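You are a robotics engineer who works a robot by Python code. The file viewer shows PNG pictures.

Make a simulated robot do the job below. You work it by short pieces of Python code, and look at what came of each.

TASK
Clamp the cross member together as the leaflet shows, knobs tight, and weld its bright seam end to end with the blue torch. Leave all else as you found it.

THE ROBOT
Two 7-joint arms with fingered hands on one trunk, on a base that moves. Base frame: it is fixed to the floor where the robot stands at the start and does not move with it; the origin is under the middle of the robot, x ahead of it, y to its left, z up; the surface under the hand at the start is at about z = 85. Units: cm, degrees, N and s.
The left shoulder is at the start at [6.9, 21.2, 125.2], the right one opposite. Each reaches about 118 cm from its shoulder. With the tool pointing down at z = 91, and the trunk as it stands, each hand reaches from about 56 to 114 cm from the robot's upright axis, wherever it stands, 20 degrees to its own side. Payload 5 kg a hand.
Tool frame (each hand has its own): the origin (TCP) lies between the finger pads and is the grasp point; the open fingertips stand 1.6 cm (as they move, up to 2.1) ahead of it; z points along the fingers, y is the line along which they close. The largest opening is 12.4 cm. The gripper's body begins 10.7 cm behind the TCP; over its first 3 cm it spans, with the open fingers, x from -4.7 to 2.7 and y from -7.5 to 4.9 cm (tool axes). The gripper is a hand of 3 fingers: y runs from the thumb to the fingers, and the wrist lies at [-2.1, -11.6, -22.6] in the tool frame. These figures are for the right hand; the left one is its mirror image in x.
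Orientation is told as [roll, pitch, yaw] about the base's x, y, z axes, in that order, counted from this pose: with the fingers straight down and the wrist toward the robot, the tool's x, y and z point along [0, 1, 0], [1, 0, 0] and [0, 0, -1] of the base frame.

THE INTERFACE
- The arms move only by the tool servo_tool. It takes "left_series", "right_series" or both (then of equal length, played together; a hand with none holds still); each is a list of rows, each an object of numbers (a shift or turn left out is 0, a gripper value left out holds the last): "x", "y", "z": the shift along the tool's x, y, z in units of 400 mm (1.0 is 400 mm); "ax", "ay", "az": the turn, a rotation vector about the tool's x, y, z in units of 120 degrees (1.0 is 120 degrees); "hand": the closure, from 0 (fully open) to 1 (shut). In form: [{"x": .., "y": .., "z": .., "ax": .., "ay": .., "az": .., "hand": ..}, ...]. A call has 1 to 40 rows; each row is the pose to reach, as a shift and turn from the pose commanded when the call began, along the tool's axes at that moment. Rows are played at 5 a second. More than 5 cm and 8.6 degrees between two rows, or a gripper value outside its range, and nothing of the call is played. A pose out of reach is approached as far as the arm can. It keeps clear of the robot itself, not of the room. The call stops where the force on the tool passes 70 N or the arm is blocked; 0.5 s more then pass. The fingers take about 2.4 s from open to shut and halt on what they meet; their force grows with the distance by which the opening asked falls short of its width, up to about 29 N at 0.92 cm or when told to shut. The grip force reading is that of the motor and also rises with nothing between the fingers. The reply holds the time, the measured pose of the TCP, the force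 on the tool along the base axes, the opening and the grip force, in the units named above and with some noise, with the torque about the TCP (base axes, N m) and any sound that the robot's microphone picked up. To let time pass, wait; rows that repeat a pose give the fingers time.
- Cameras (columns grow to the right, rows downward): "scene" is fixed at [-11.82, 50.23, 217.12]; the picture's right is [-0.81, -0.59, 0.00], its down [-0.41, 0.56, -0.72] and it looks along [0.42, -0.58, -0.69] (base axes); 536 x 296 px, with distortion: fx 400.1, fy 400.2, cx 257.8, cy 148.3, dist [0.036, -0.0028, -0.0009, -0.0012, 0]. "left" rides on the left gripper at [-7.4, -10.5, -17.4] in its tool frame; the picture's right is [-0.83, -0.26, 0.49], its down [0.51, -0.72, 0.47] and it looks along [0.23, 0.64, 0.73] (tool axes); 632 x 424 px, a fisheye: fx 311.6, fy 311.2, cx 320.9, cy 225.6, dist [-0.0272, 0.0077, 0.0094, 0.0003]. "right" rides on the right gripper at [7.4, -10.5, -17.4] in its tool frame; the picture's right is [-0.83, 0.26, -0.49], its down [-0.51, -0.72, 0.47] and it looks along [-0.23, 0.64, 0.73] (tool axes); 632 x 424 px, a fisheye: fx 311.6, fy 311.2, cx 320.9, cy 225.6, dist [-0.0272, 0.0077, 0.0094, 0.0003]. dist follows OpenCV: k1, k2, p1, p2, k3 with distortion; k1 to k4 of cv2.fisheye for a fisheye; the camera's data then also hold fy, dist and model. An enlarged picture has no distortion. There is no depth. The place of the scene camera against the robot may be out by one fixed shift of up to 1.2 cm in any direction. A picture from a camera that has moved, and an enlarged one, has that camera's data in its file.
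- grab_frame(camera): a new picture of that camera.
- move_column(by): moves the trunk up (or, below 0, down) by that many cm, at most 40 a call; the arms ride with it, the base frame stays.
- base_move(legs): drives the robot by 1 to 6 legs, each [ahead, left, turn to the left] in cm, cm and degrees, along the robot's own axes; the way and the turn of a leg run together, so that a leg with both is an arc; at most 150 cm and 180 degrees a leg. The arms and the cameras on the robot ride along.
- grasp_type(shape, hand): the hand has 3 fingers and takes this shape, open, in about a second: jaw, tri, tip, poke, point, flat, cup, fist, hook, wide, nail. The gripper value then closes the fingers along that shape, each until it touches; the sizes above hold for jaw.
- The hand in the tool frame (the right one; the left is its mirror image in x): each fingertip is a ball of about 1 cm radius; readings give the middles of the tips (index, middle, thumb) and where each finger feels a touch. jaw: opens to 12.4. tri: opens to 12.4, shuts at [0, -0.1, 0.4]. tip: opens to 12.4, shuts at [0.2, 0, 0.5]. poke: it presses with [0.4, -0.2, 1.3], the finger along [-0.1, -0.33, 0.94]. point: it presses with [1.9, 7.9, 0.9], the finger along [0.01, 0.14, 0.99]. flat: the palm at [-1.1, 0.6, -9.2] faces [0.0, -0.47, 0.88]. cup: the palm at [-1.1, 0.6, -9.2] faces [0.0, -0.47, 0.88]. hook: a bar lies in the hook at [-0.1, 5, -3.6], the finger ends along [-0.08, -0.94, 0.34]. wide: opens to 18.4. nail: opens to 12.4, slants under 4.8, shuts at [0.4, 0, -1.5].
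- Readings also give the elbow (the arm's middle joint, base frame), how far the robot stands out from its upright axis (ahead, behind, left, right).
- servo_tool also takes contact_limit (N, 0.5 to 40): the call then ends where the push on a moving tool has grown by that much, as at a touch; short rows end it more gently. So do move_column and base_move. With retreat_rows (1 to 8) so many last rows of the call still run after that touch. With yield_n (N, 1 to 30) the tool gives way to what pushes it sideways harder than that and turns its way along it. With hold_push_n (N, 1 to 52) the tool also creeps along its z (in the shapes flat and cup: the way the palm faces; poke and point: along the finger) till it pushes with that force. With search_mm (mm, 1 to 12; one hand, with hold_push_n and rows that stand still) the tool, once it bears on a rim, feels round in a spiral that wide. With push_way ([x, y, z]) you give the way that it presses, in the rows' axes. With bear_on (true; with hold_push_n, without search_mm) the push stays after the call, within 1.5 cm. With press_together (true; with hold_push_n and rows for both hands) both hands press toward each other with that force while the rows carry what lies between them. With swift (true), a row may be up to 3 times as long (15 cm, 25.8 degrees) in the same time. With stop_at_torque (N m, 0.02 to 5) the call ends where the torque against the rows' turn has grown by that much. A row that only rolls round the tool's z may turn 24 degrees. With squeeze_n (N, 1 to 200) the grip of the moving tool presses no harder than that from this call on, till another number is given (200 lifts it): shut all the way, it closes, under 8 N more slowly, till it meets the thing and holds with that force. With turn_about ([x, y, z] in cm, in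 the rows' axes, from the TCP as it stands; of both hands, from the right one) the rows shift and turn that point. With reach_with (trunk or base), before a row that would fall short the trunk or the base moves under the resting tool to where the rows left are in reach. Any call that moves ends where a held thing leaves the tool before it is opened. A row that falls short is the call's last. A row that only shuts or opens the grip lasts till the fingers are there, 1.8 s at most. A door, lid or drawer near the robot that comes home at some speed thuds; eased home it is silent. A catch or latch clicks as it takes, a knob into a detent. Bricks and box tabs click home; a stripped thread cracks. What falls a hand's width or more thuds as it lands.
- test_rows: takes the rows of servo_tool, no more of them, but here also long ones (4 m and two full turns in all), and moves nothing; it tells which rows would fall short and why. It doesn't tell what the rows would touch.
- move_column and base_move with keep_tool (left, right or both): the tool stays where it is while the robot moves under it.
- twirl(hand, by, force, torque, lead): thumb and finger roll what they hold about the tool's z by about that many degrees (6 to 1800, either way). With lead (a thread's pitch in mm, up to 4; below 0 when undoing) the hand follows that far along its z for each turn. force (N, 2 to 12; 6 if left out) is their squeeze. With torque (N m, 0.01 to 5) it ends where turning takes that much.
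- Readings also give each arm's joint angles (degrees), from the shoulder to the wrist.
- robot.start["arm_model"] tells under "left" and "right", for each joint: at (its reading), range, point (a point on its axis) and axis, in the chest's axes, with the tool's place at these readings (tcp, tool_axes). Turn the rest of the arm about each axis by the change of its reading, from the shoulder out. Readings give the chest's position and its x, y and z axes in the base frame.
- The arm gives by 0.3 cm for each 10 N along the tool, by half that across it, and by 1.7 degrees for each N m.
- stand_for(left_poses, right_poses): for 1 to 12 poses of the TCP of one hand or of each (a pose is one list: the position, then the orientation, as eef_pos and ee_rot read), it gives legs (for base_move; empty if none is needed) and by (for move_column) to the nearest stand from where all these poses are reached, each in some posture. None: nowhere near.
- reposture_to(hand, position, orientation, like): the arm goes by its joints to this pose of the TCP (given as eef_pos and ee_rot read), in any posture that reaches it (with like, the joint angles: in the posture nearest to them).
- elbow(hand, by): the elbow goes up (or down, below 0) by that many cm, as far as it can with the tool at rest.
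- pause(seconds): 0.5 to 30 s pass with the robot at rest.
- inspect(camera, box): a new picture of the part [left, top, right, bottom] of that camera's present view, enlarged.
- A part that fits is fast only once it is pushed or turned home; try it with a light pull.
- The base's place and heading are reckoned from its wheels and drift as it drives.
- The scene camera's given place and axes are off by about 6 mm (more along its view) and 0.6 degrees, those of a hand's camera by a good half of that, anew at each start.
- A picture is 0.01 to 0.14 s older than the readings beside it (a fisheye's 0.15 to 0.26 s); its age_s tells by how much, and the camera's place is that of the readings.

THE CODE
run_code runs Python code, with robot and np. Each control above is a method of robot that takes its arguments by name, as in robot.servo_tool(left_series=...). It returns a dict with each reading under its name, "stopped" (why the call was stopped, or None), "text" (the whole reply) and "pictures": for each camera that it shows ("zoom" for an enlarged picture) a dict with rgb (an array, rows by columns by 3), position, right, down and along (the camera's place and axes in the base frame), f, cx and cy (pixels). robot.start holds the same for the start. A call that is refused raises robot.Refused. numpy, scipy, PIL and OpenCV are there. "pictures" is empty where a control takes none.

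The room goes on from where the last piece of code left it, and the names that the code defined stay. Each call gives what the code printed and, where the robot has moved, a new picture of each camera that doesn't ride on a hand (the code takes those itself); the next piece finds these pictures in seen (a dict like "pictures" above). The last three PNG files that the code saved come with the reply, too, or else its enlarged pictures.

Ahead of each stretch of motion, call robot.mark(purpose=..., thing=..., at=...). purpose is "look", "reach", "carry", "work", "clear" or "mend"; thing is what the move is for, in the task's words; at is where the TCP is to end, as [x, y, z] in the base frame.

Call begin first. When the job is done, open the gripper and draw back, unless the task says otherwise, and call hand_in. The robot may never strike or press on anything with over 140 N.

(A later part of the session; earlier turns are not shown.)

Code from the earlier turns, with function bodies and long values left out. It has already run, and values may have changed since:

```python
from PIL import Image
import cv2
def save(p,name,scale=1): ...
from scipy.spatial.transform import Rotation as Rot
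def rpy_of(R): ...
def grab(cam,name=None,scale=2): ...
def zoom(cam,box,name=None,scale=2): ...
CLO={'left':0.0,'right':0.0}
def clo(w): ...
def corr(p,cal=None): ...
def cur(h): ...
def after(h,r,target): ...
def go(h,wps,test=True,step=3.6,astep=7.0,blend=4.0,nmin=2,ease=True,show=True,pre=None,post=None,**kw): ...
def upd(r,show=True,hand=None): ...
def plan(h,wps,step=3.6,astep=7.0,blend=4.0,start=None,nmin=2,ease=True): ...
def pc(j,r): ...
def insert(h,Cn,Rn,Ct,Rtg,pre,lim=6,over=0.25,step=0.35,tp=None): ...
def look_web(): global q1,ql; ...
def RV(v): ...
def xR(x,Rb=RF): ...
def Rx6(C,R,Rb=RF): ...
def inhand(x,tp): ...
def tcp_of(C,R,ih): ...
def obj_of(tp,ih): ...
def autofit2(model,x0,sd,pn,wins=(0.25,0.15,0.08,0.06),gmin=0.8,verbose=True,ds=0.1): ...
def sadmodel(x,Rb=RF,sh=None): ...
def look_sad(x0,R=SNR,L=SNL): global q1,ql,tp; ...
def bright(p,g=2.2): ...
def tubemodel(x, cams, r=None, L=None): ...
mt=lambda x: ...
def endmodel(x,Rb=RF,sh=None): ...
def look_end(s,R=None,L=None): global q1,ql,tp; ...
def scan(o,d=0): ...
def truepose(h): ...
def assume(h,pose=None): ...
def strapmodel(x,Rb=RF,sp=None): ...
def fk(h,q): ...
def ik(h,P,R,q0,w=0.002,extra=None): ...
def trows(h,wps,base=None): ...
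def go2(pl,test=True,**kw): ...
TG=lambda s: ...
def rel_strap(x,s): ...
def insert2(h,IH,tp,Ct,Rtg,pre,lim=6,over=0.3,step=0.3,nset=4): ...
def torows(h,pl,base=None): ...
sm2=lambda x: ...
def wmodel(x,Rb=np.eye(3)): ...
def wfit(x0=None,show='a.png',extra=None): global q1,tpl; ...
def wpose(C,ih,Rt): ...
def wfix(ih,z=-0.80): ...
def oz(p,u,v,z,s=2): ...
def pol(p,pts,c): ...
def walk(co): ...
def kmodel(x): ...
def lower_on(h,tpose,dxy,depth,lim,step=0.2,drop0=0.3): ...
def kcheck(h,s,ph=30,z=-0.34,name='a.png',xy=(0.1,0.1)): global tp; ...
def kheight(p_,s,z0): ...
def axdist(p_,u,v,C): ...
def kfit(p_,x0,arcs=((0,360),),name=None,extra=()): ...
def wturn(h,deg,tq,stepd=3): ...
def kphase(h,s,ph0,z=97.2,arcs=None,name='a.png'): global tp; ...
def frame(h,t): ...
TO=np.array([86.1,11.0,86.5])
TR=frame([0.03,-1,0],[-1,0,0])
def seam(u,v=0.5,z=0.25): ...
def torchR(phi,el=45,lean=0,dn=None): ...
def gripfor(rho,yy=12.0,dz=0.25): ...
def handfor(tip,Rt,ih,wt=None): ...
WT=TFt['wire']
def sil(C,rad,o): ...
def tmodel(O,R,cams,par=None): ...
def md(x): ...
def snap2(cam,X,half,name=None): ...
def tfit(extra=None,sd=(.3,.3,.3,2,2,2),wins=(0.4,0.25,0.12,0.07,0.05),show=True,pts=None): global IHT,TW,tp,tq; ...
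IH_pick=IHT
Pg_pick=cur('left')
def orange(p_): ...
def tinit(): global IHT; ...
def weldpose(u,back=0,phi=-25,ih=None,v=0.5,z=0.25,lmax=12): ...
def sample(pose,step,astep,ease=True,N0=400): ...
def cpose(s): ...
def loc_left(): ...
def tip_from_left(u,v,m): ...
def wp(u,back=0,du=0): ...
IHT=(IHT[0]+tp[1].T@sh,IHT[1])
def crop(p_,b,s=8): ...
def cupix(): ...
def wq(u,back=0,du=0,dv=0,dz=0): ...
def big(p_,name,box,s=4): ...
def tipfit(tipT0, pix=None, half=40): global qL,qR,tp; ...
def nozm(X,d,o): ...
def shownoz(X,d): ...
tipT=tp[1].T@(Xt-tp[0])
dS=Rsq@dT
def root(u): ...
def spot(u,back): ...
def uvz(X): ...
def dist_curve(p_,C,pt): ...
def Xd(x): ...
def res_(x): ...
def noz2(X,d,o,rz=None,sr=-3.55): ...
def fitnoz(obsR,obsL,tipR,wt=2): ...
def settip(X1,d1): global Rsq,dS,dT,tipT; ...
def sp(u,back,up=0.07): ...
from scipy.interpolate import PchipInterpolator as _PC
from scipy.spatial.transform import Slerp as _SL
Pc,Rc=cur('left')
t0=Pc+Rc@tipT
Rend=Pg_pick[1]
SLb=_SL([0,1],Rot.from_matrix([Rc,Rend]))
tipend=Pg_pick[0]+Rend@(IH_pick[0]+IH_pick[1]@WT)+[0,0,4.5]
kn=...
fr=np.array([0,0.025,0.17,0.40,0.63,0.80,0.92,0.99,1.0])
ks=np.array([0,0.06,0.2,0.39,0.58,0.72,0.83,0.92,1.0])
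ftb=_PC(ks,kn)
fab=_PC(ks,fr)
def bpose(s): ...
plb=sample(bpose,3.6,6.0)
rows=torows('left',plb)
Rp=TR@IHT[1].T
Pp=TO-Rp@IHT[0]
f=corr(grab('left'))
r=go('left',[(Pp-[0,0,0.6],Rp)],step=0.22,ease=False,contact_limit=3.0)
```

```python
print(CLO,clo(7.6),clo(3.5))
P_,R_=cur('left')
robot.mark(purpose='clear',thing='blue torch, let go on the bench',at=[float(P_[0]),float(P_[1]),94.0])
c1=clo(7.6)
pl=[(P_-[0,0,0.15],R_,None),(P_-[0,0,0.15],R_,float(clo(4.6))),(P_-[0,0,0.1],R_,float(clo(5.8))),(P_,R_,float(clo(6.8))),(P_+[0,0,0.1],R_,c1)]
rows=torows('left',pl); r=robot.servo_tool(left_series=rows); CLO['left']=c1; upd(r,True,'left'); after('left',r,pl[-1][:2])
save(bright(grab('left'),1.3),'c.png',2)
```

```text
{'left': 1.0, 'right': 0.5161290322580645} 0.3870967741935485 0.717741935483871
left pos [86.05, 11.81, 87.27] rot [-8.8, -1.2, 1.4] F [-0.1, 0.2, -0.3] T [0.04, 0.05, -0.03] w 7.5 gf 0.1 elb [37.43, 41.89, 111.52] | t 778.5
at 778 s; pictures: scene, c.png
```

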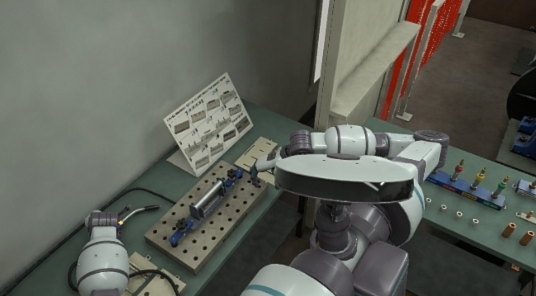

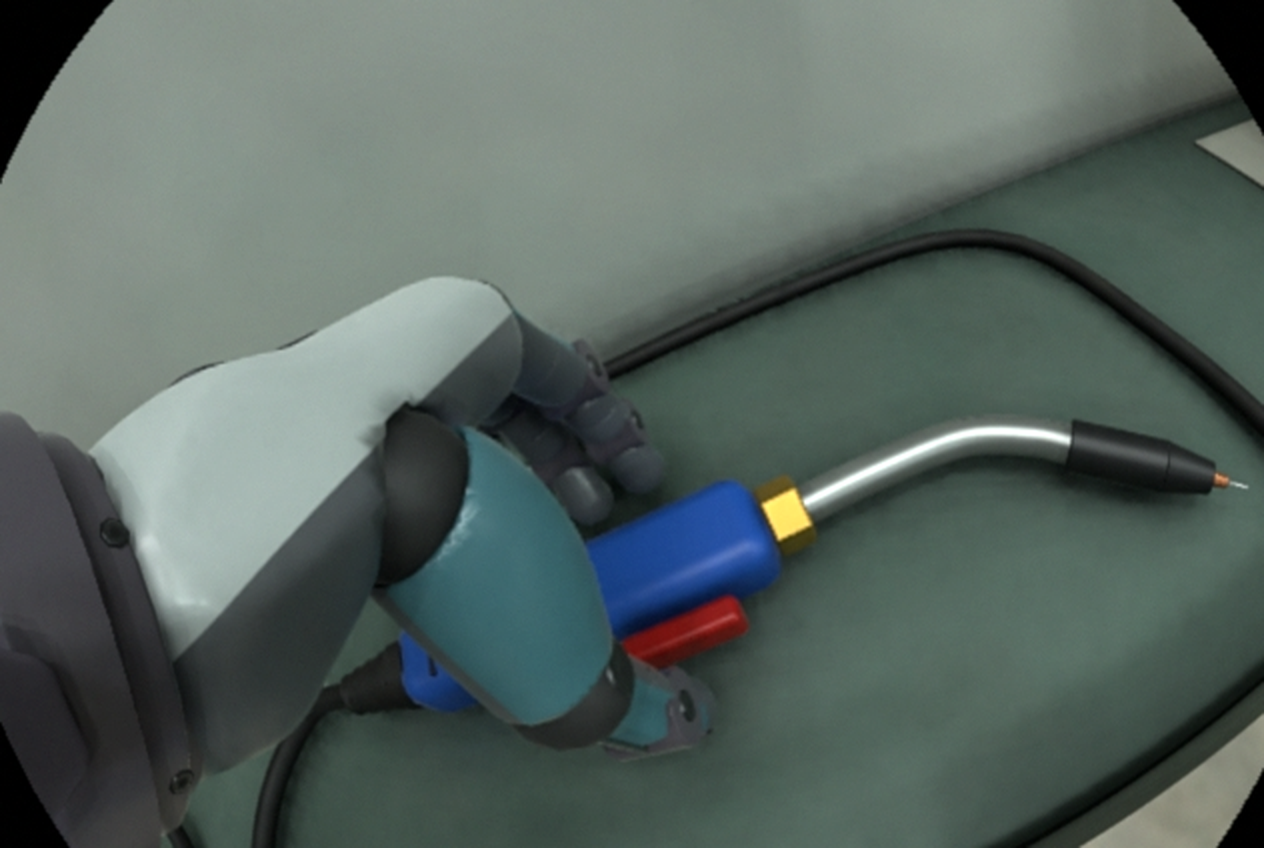

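```python
P_,R_=cur('left'); Pr_,Rr_=cur('right')
Le=np.array([70.0,22.0,108.0]); Re=Pr_+[-1.0,-4.0,10.0]
plL=plan('left',[(P_+[0,0.6,7.5],R_,CLO['left']),(Le,R_,0.0)],3.4,7.0,4.0)
plR=plan('right',[(Re,Rr_,0.0)],1.4,7.0,4.0)
print(len(plL),len(plR))
robot.mark(purpose='clear',thing='both hands away from the torch and the cross member',at=list(map(float,Le)))
r=go2({'left':plL,'right':plR})
zoom('scene',[60,60,330,296],'a.png',2); save(bright(grab('left'),1.3),'b.png',2); save(bright(snap2('right',seam(0,0,2),130),1.3),'c.png',2)
```

```text
13 12
left pos [70.05, 22.08, 107.81] rot [-8.8, -1.2, 1.4] F [-0.3, -0.9, -1.1] T [0.02, 0.01, -0.01] w 11.81 gf 0.0 elb [27.68, 58.11, 120.19] | t 781.7
right pos [44.85, -39.81, 107.16] rot [-0.3, 0.2, 19.2] F [0.0, 0.5, 0.0] T [0.0, 0.04, 0.01] w 12.11 gf 0.2 elb [-3.39, -66.17, 120.76] | t 781.7
at 782 s; pictures: scene, a.png, b.png, c.png
```

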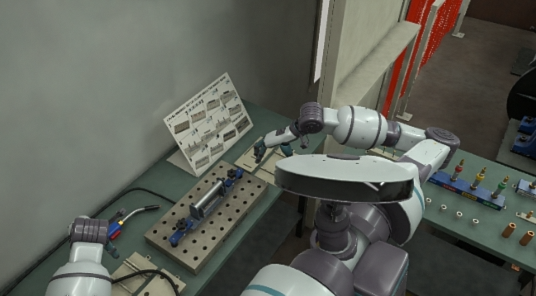

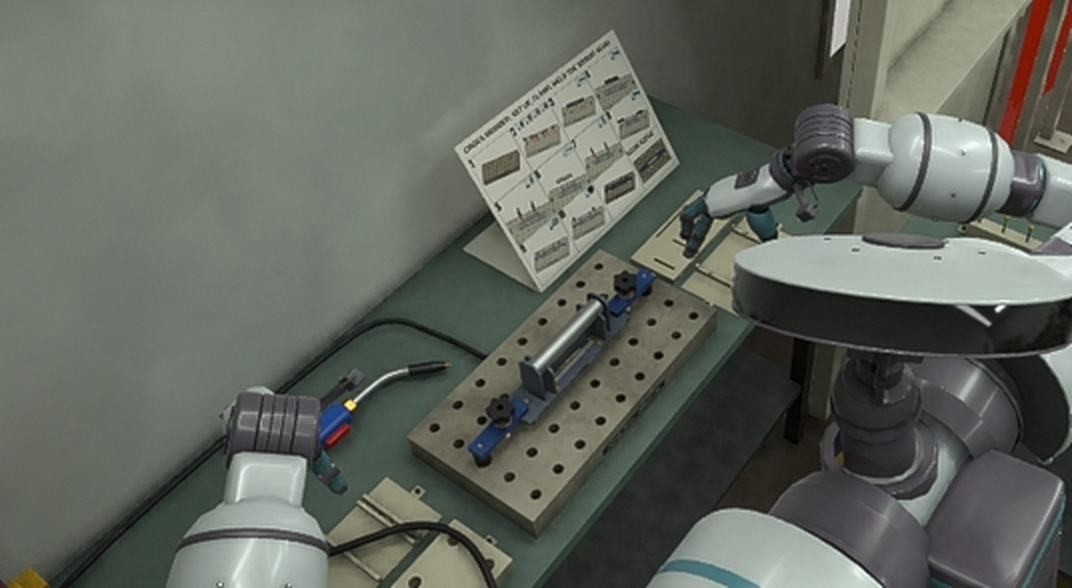

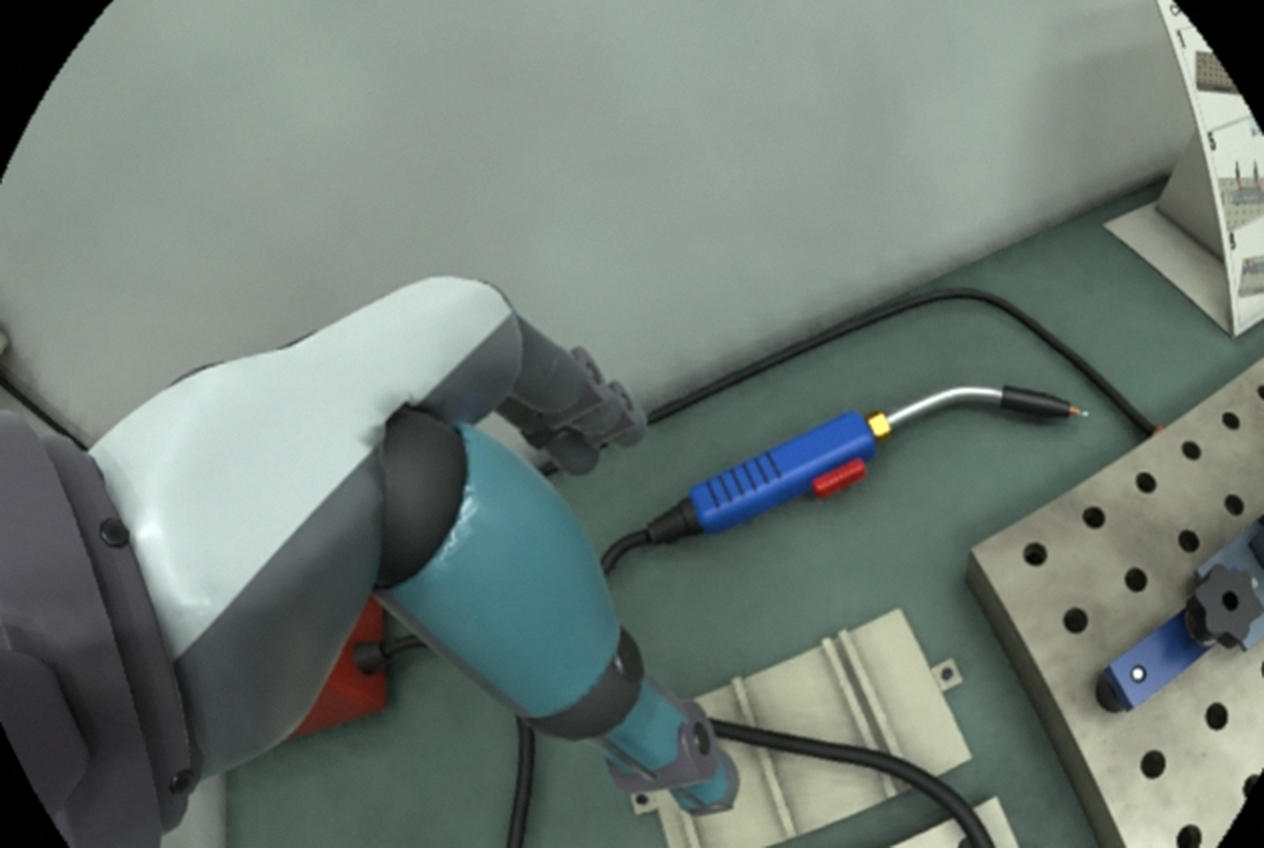

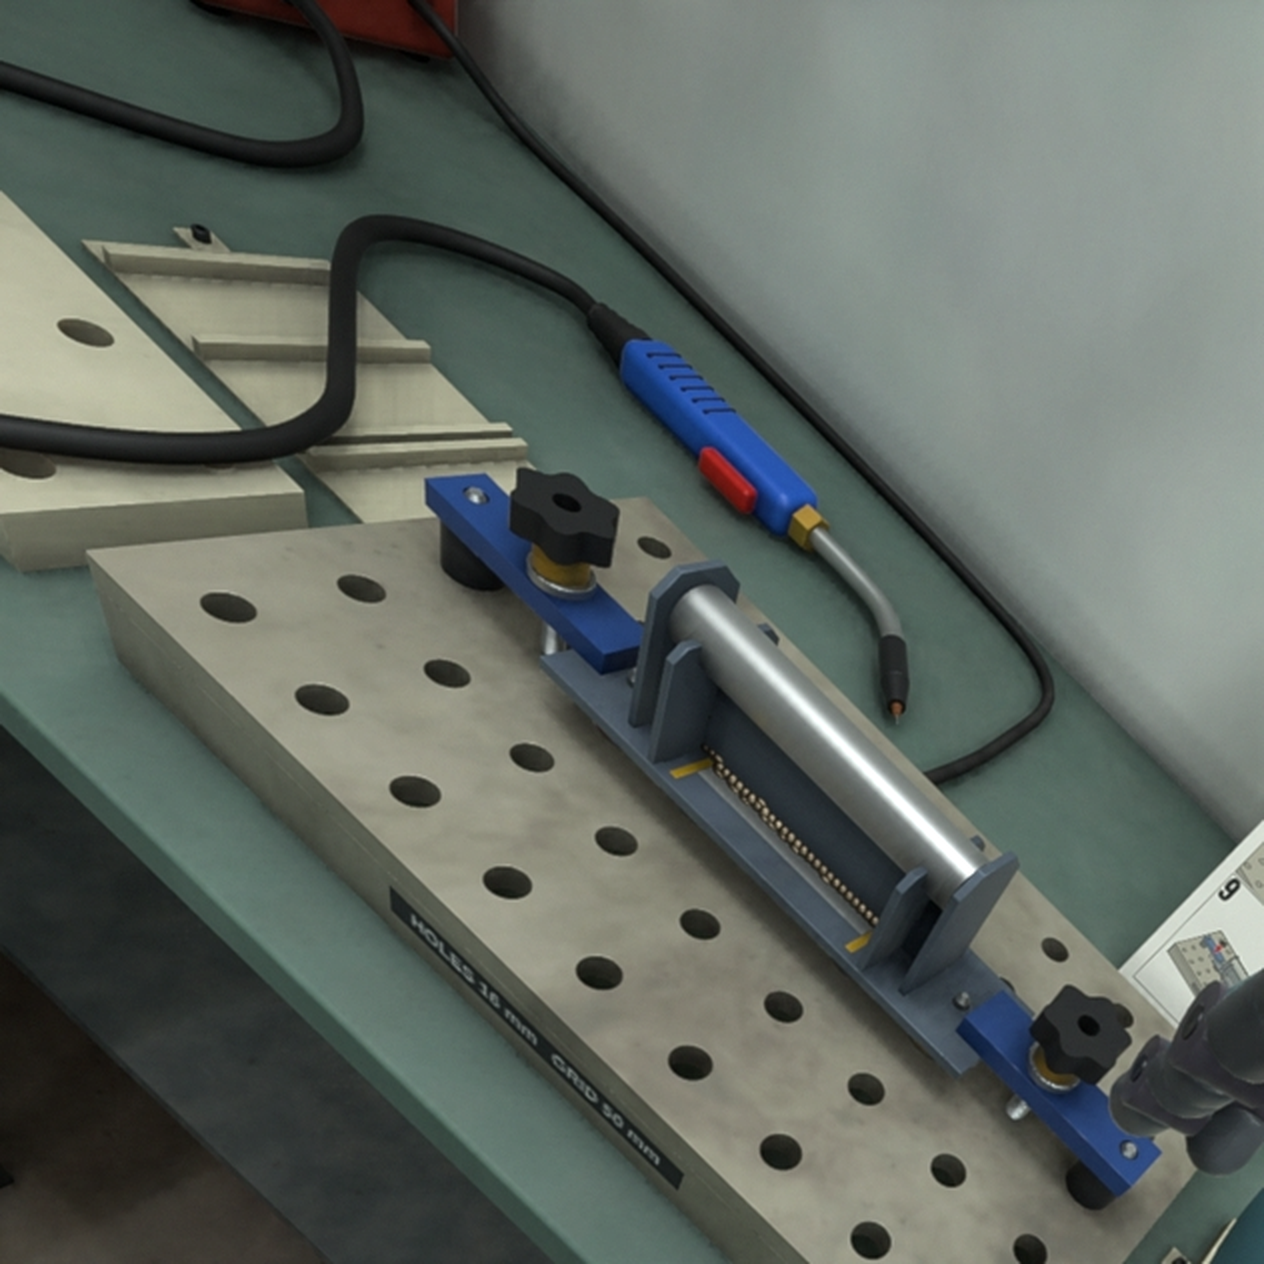

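```python
a_=robot.start['pictures']['scene']['rgb']; b_=grab('scene')['rgb']
Image.fromarray(np.vstack([a_,b_])).resize((1072,1184),Image.BICUBIC).save('a.png')
save(bright(snap2('right',seam(0,0.4,0.1),30),1.5),'b.png',2)
k1=bright(snap2('right',[60.54,-2.68,95],24),1.5)['rgb']; k2=bright(snap2('right',[61.3,-32.66,95],34),1.5)['rgb']
Image.fromarray(np.hstack([cv2.resize(k1,(632,632)),cv2.resize(k2,(632,632))])).save('c.png')
```

```text
at 782 s; pictures: a.png, b.png, c.png
```

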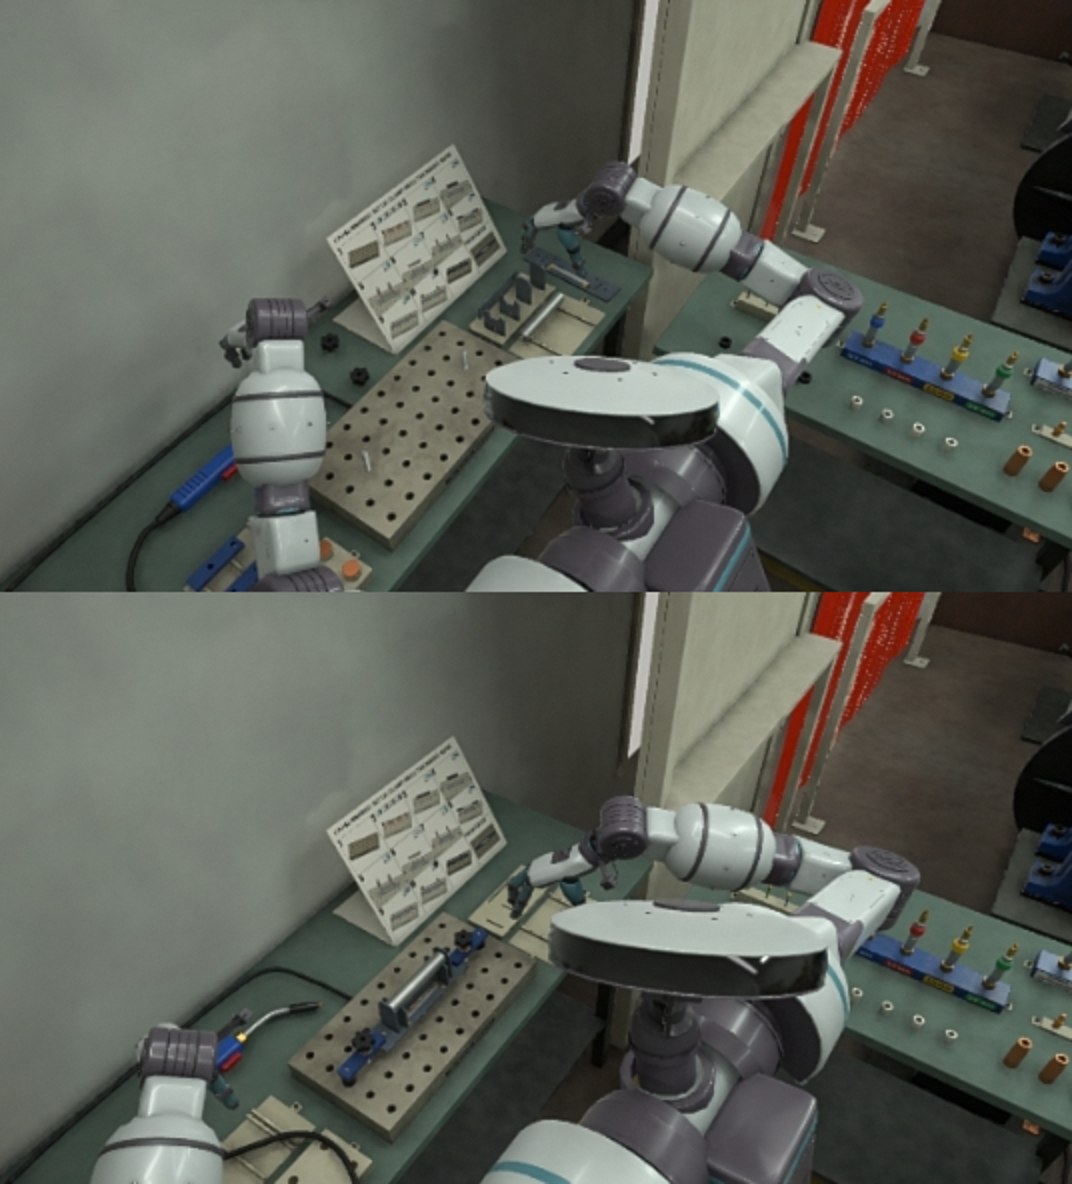

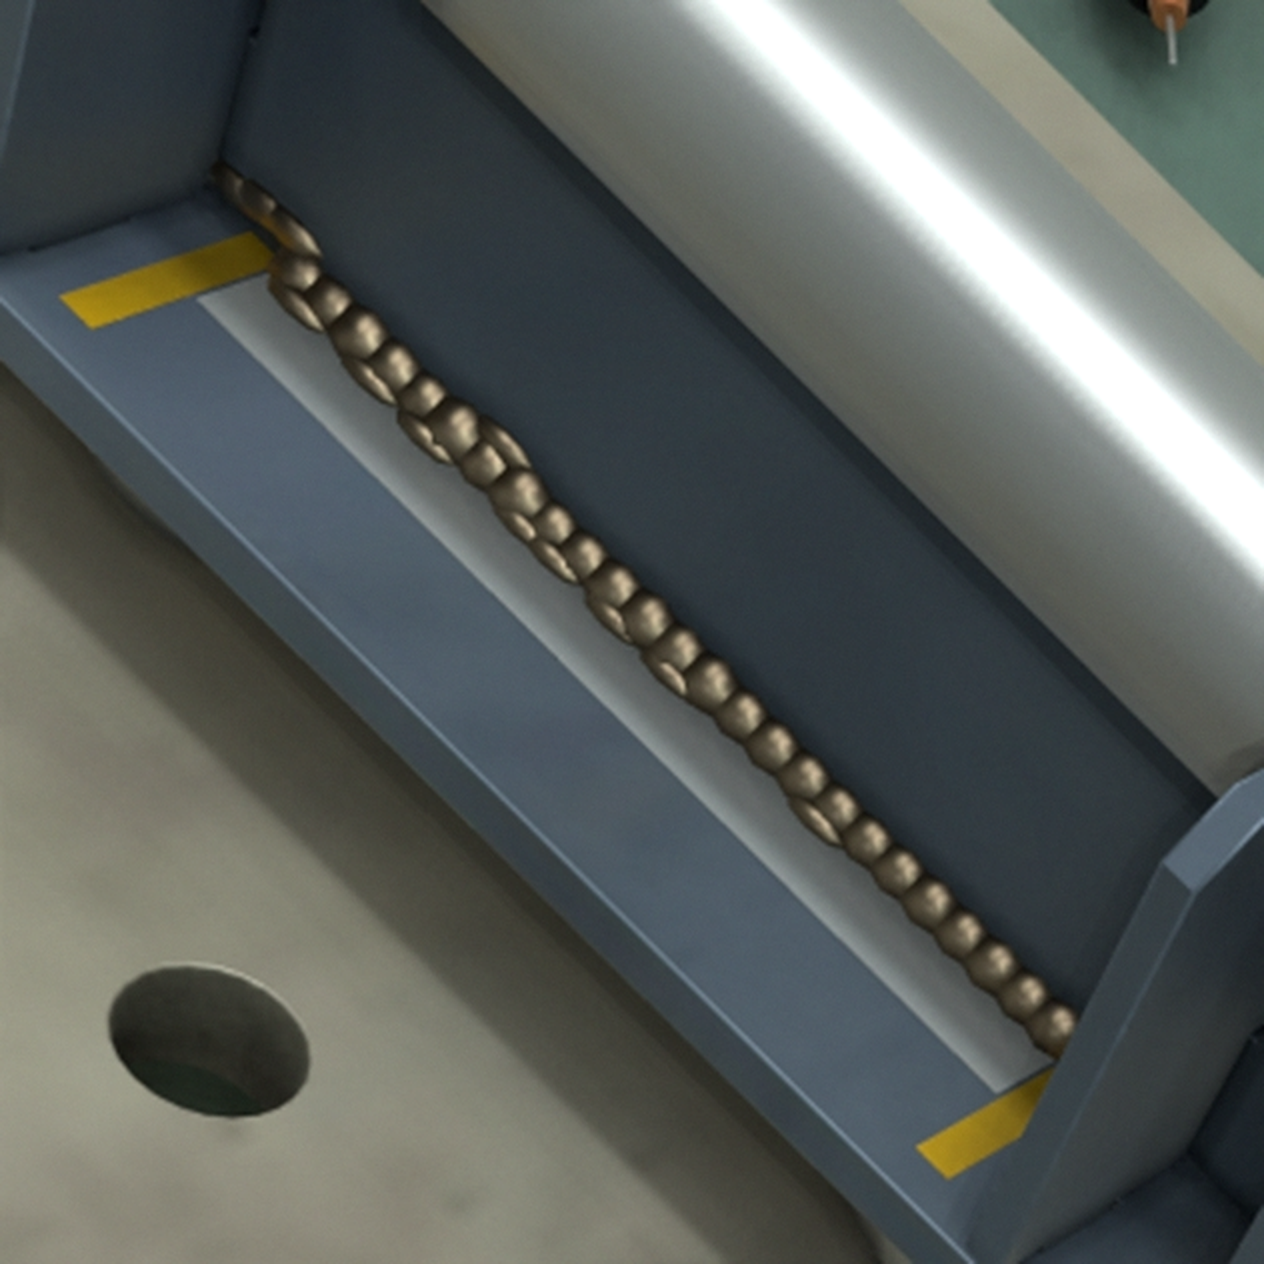

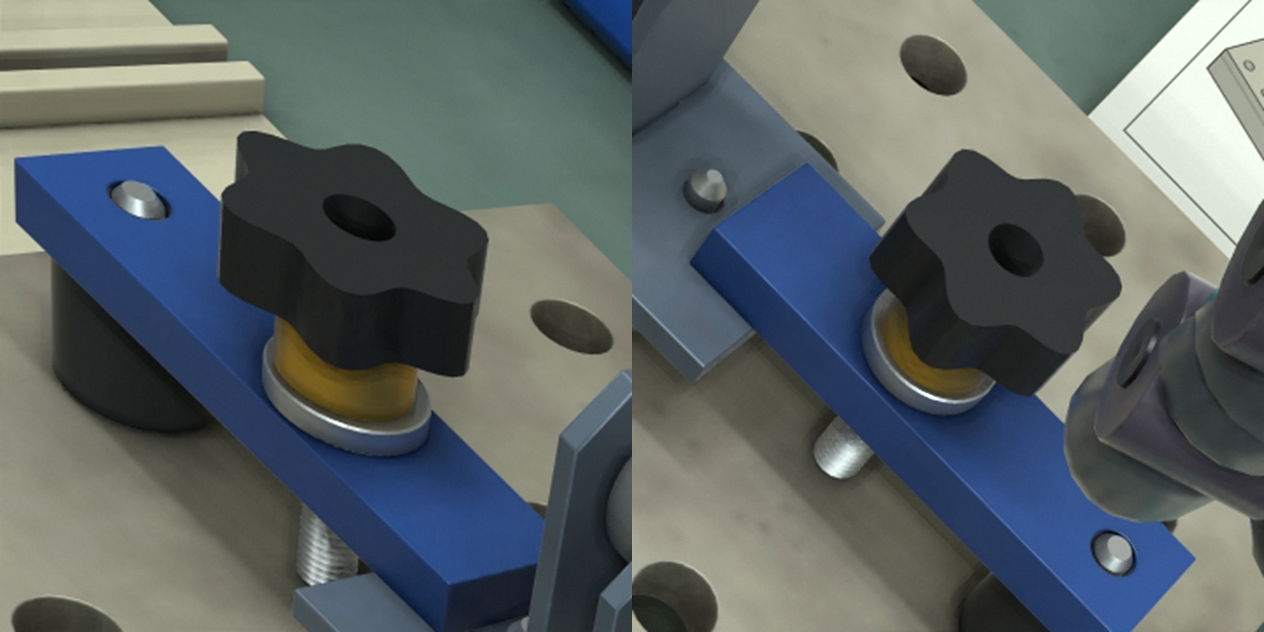

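Request:
hand_in()

```text
Handed in.
```

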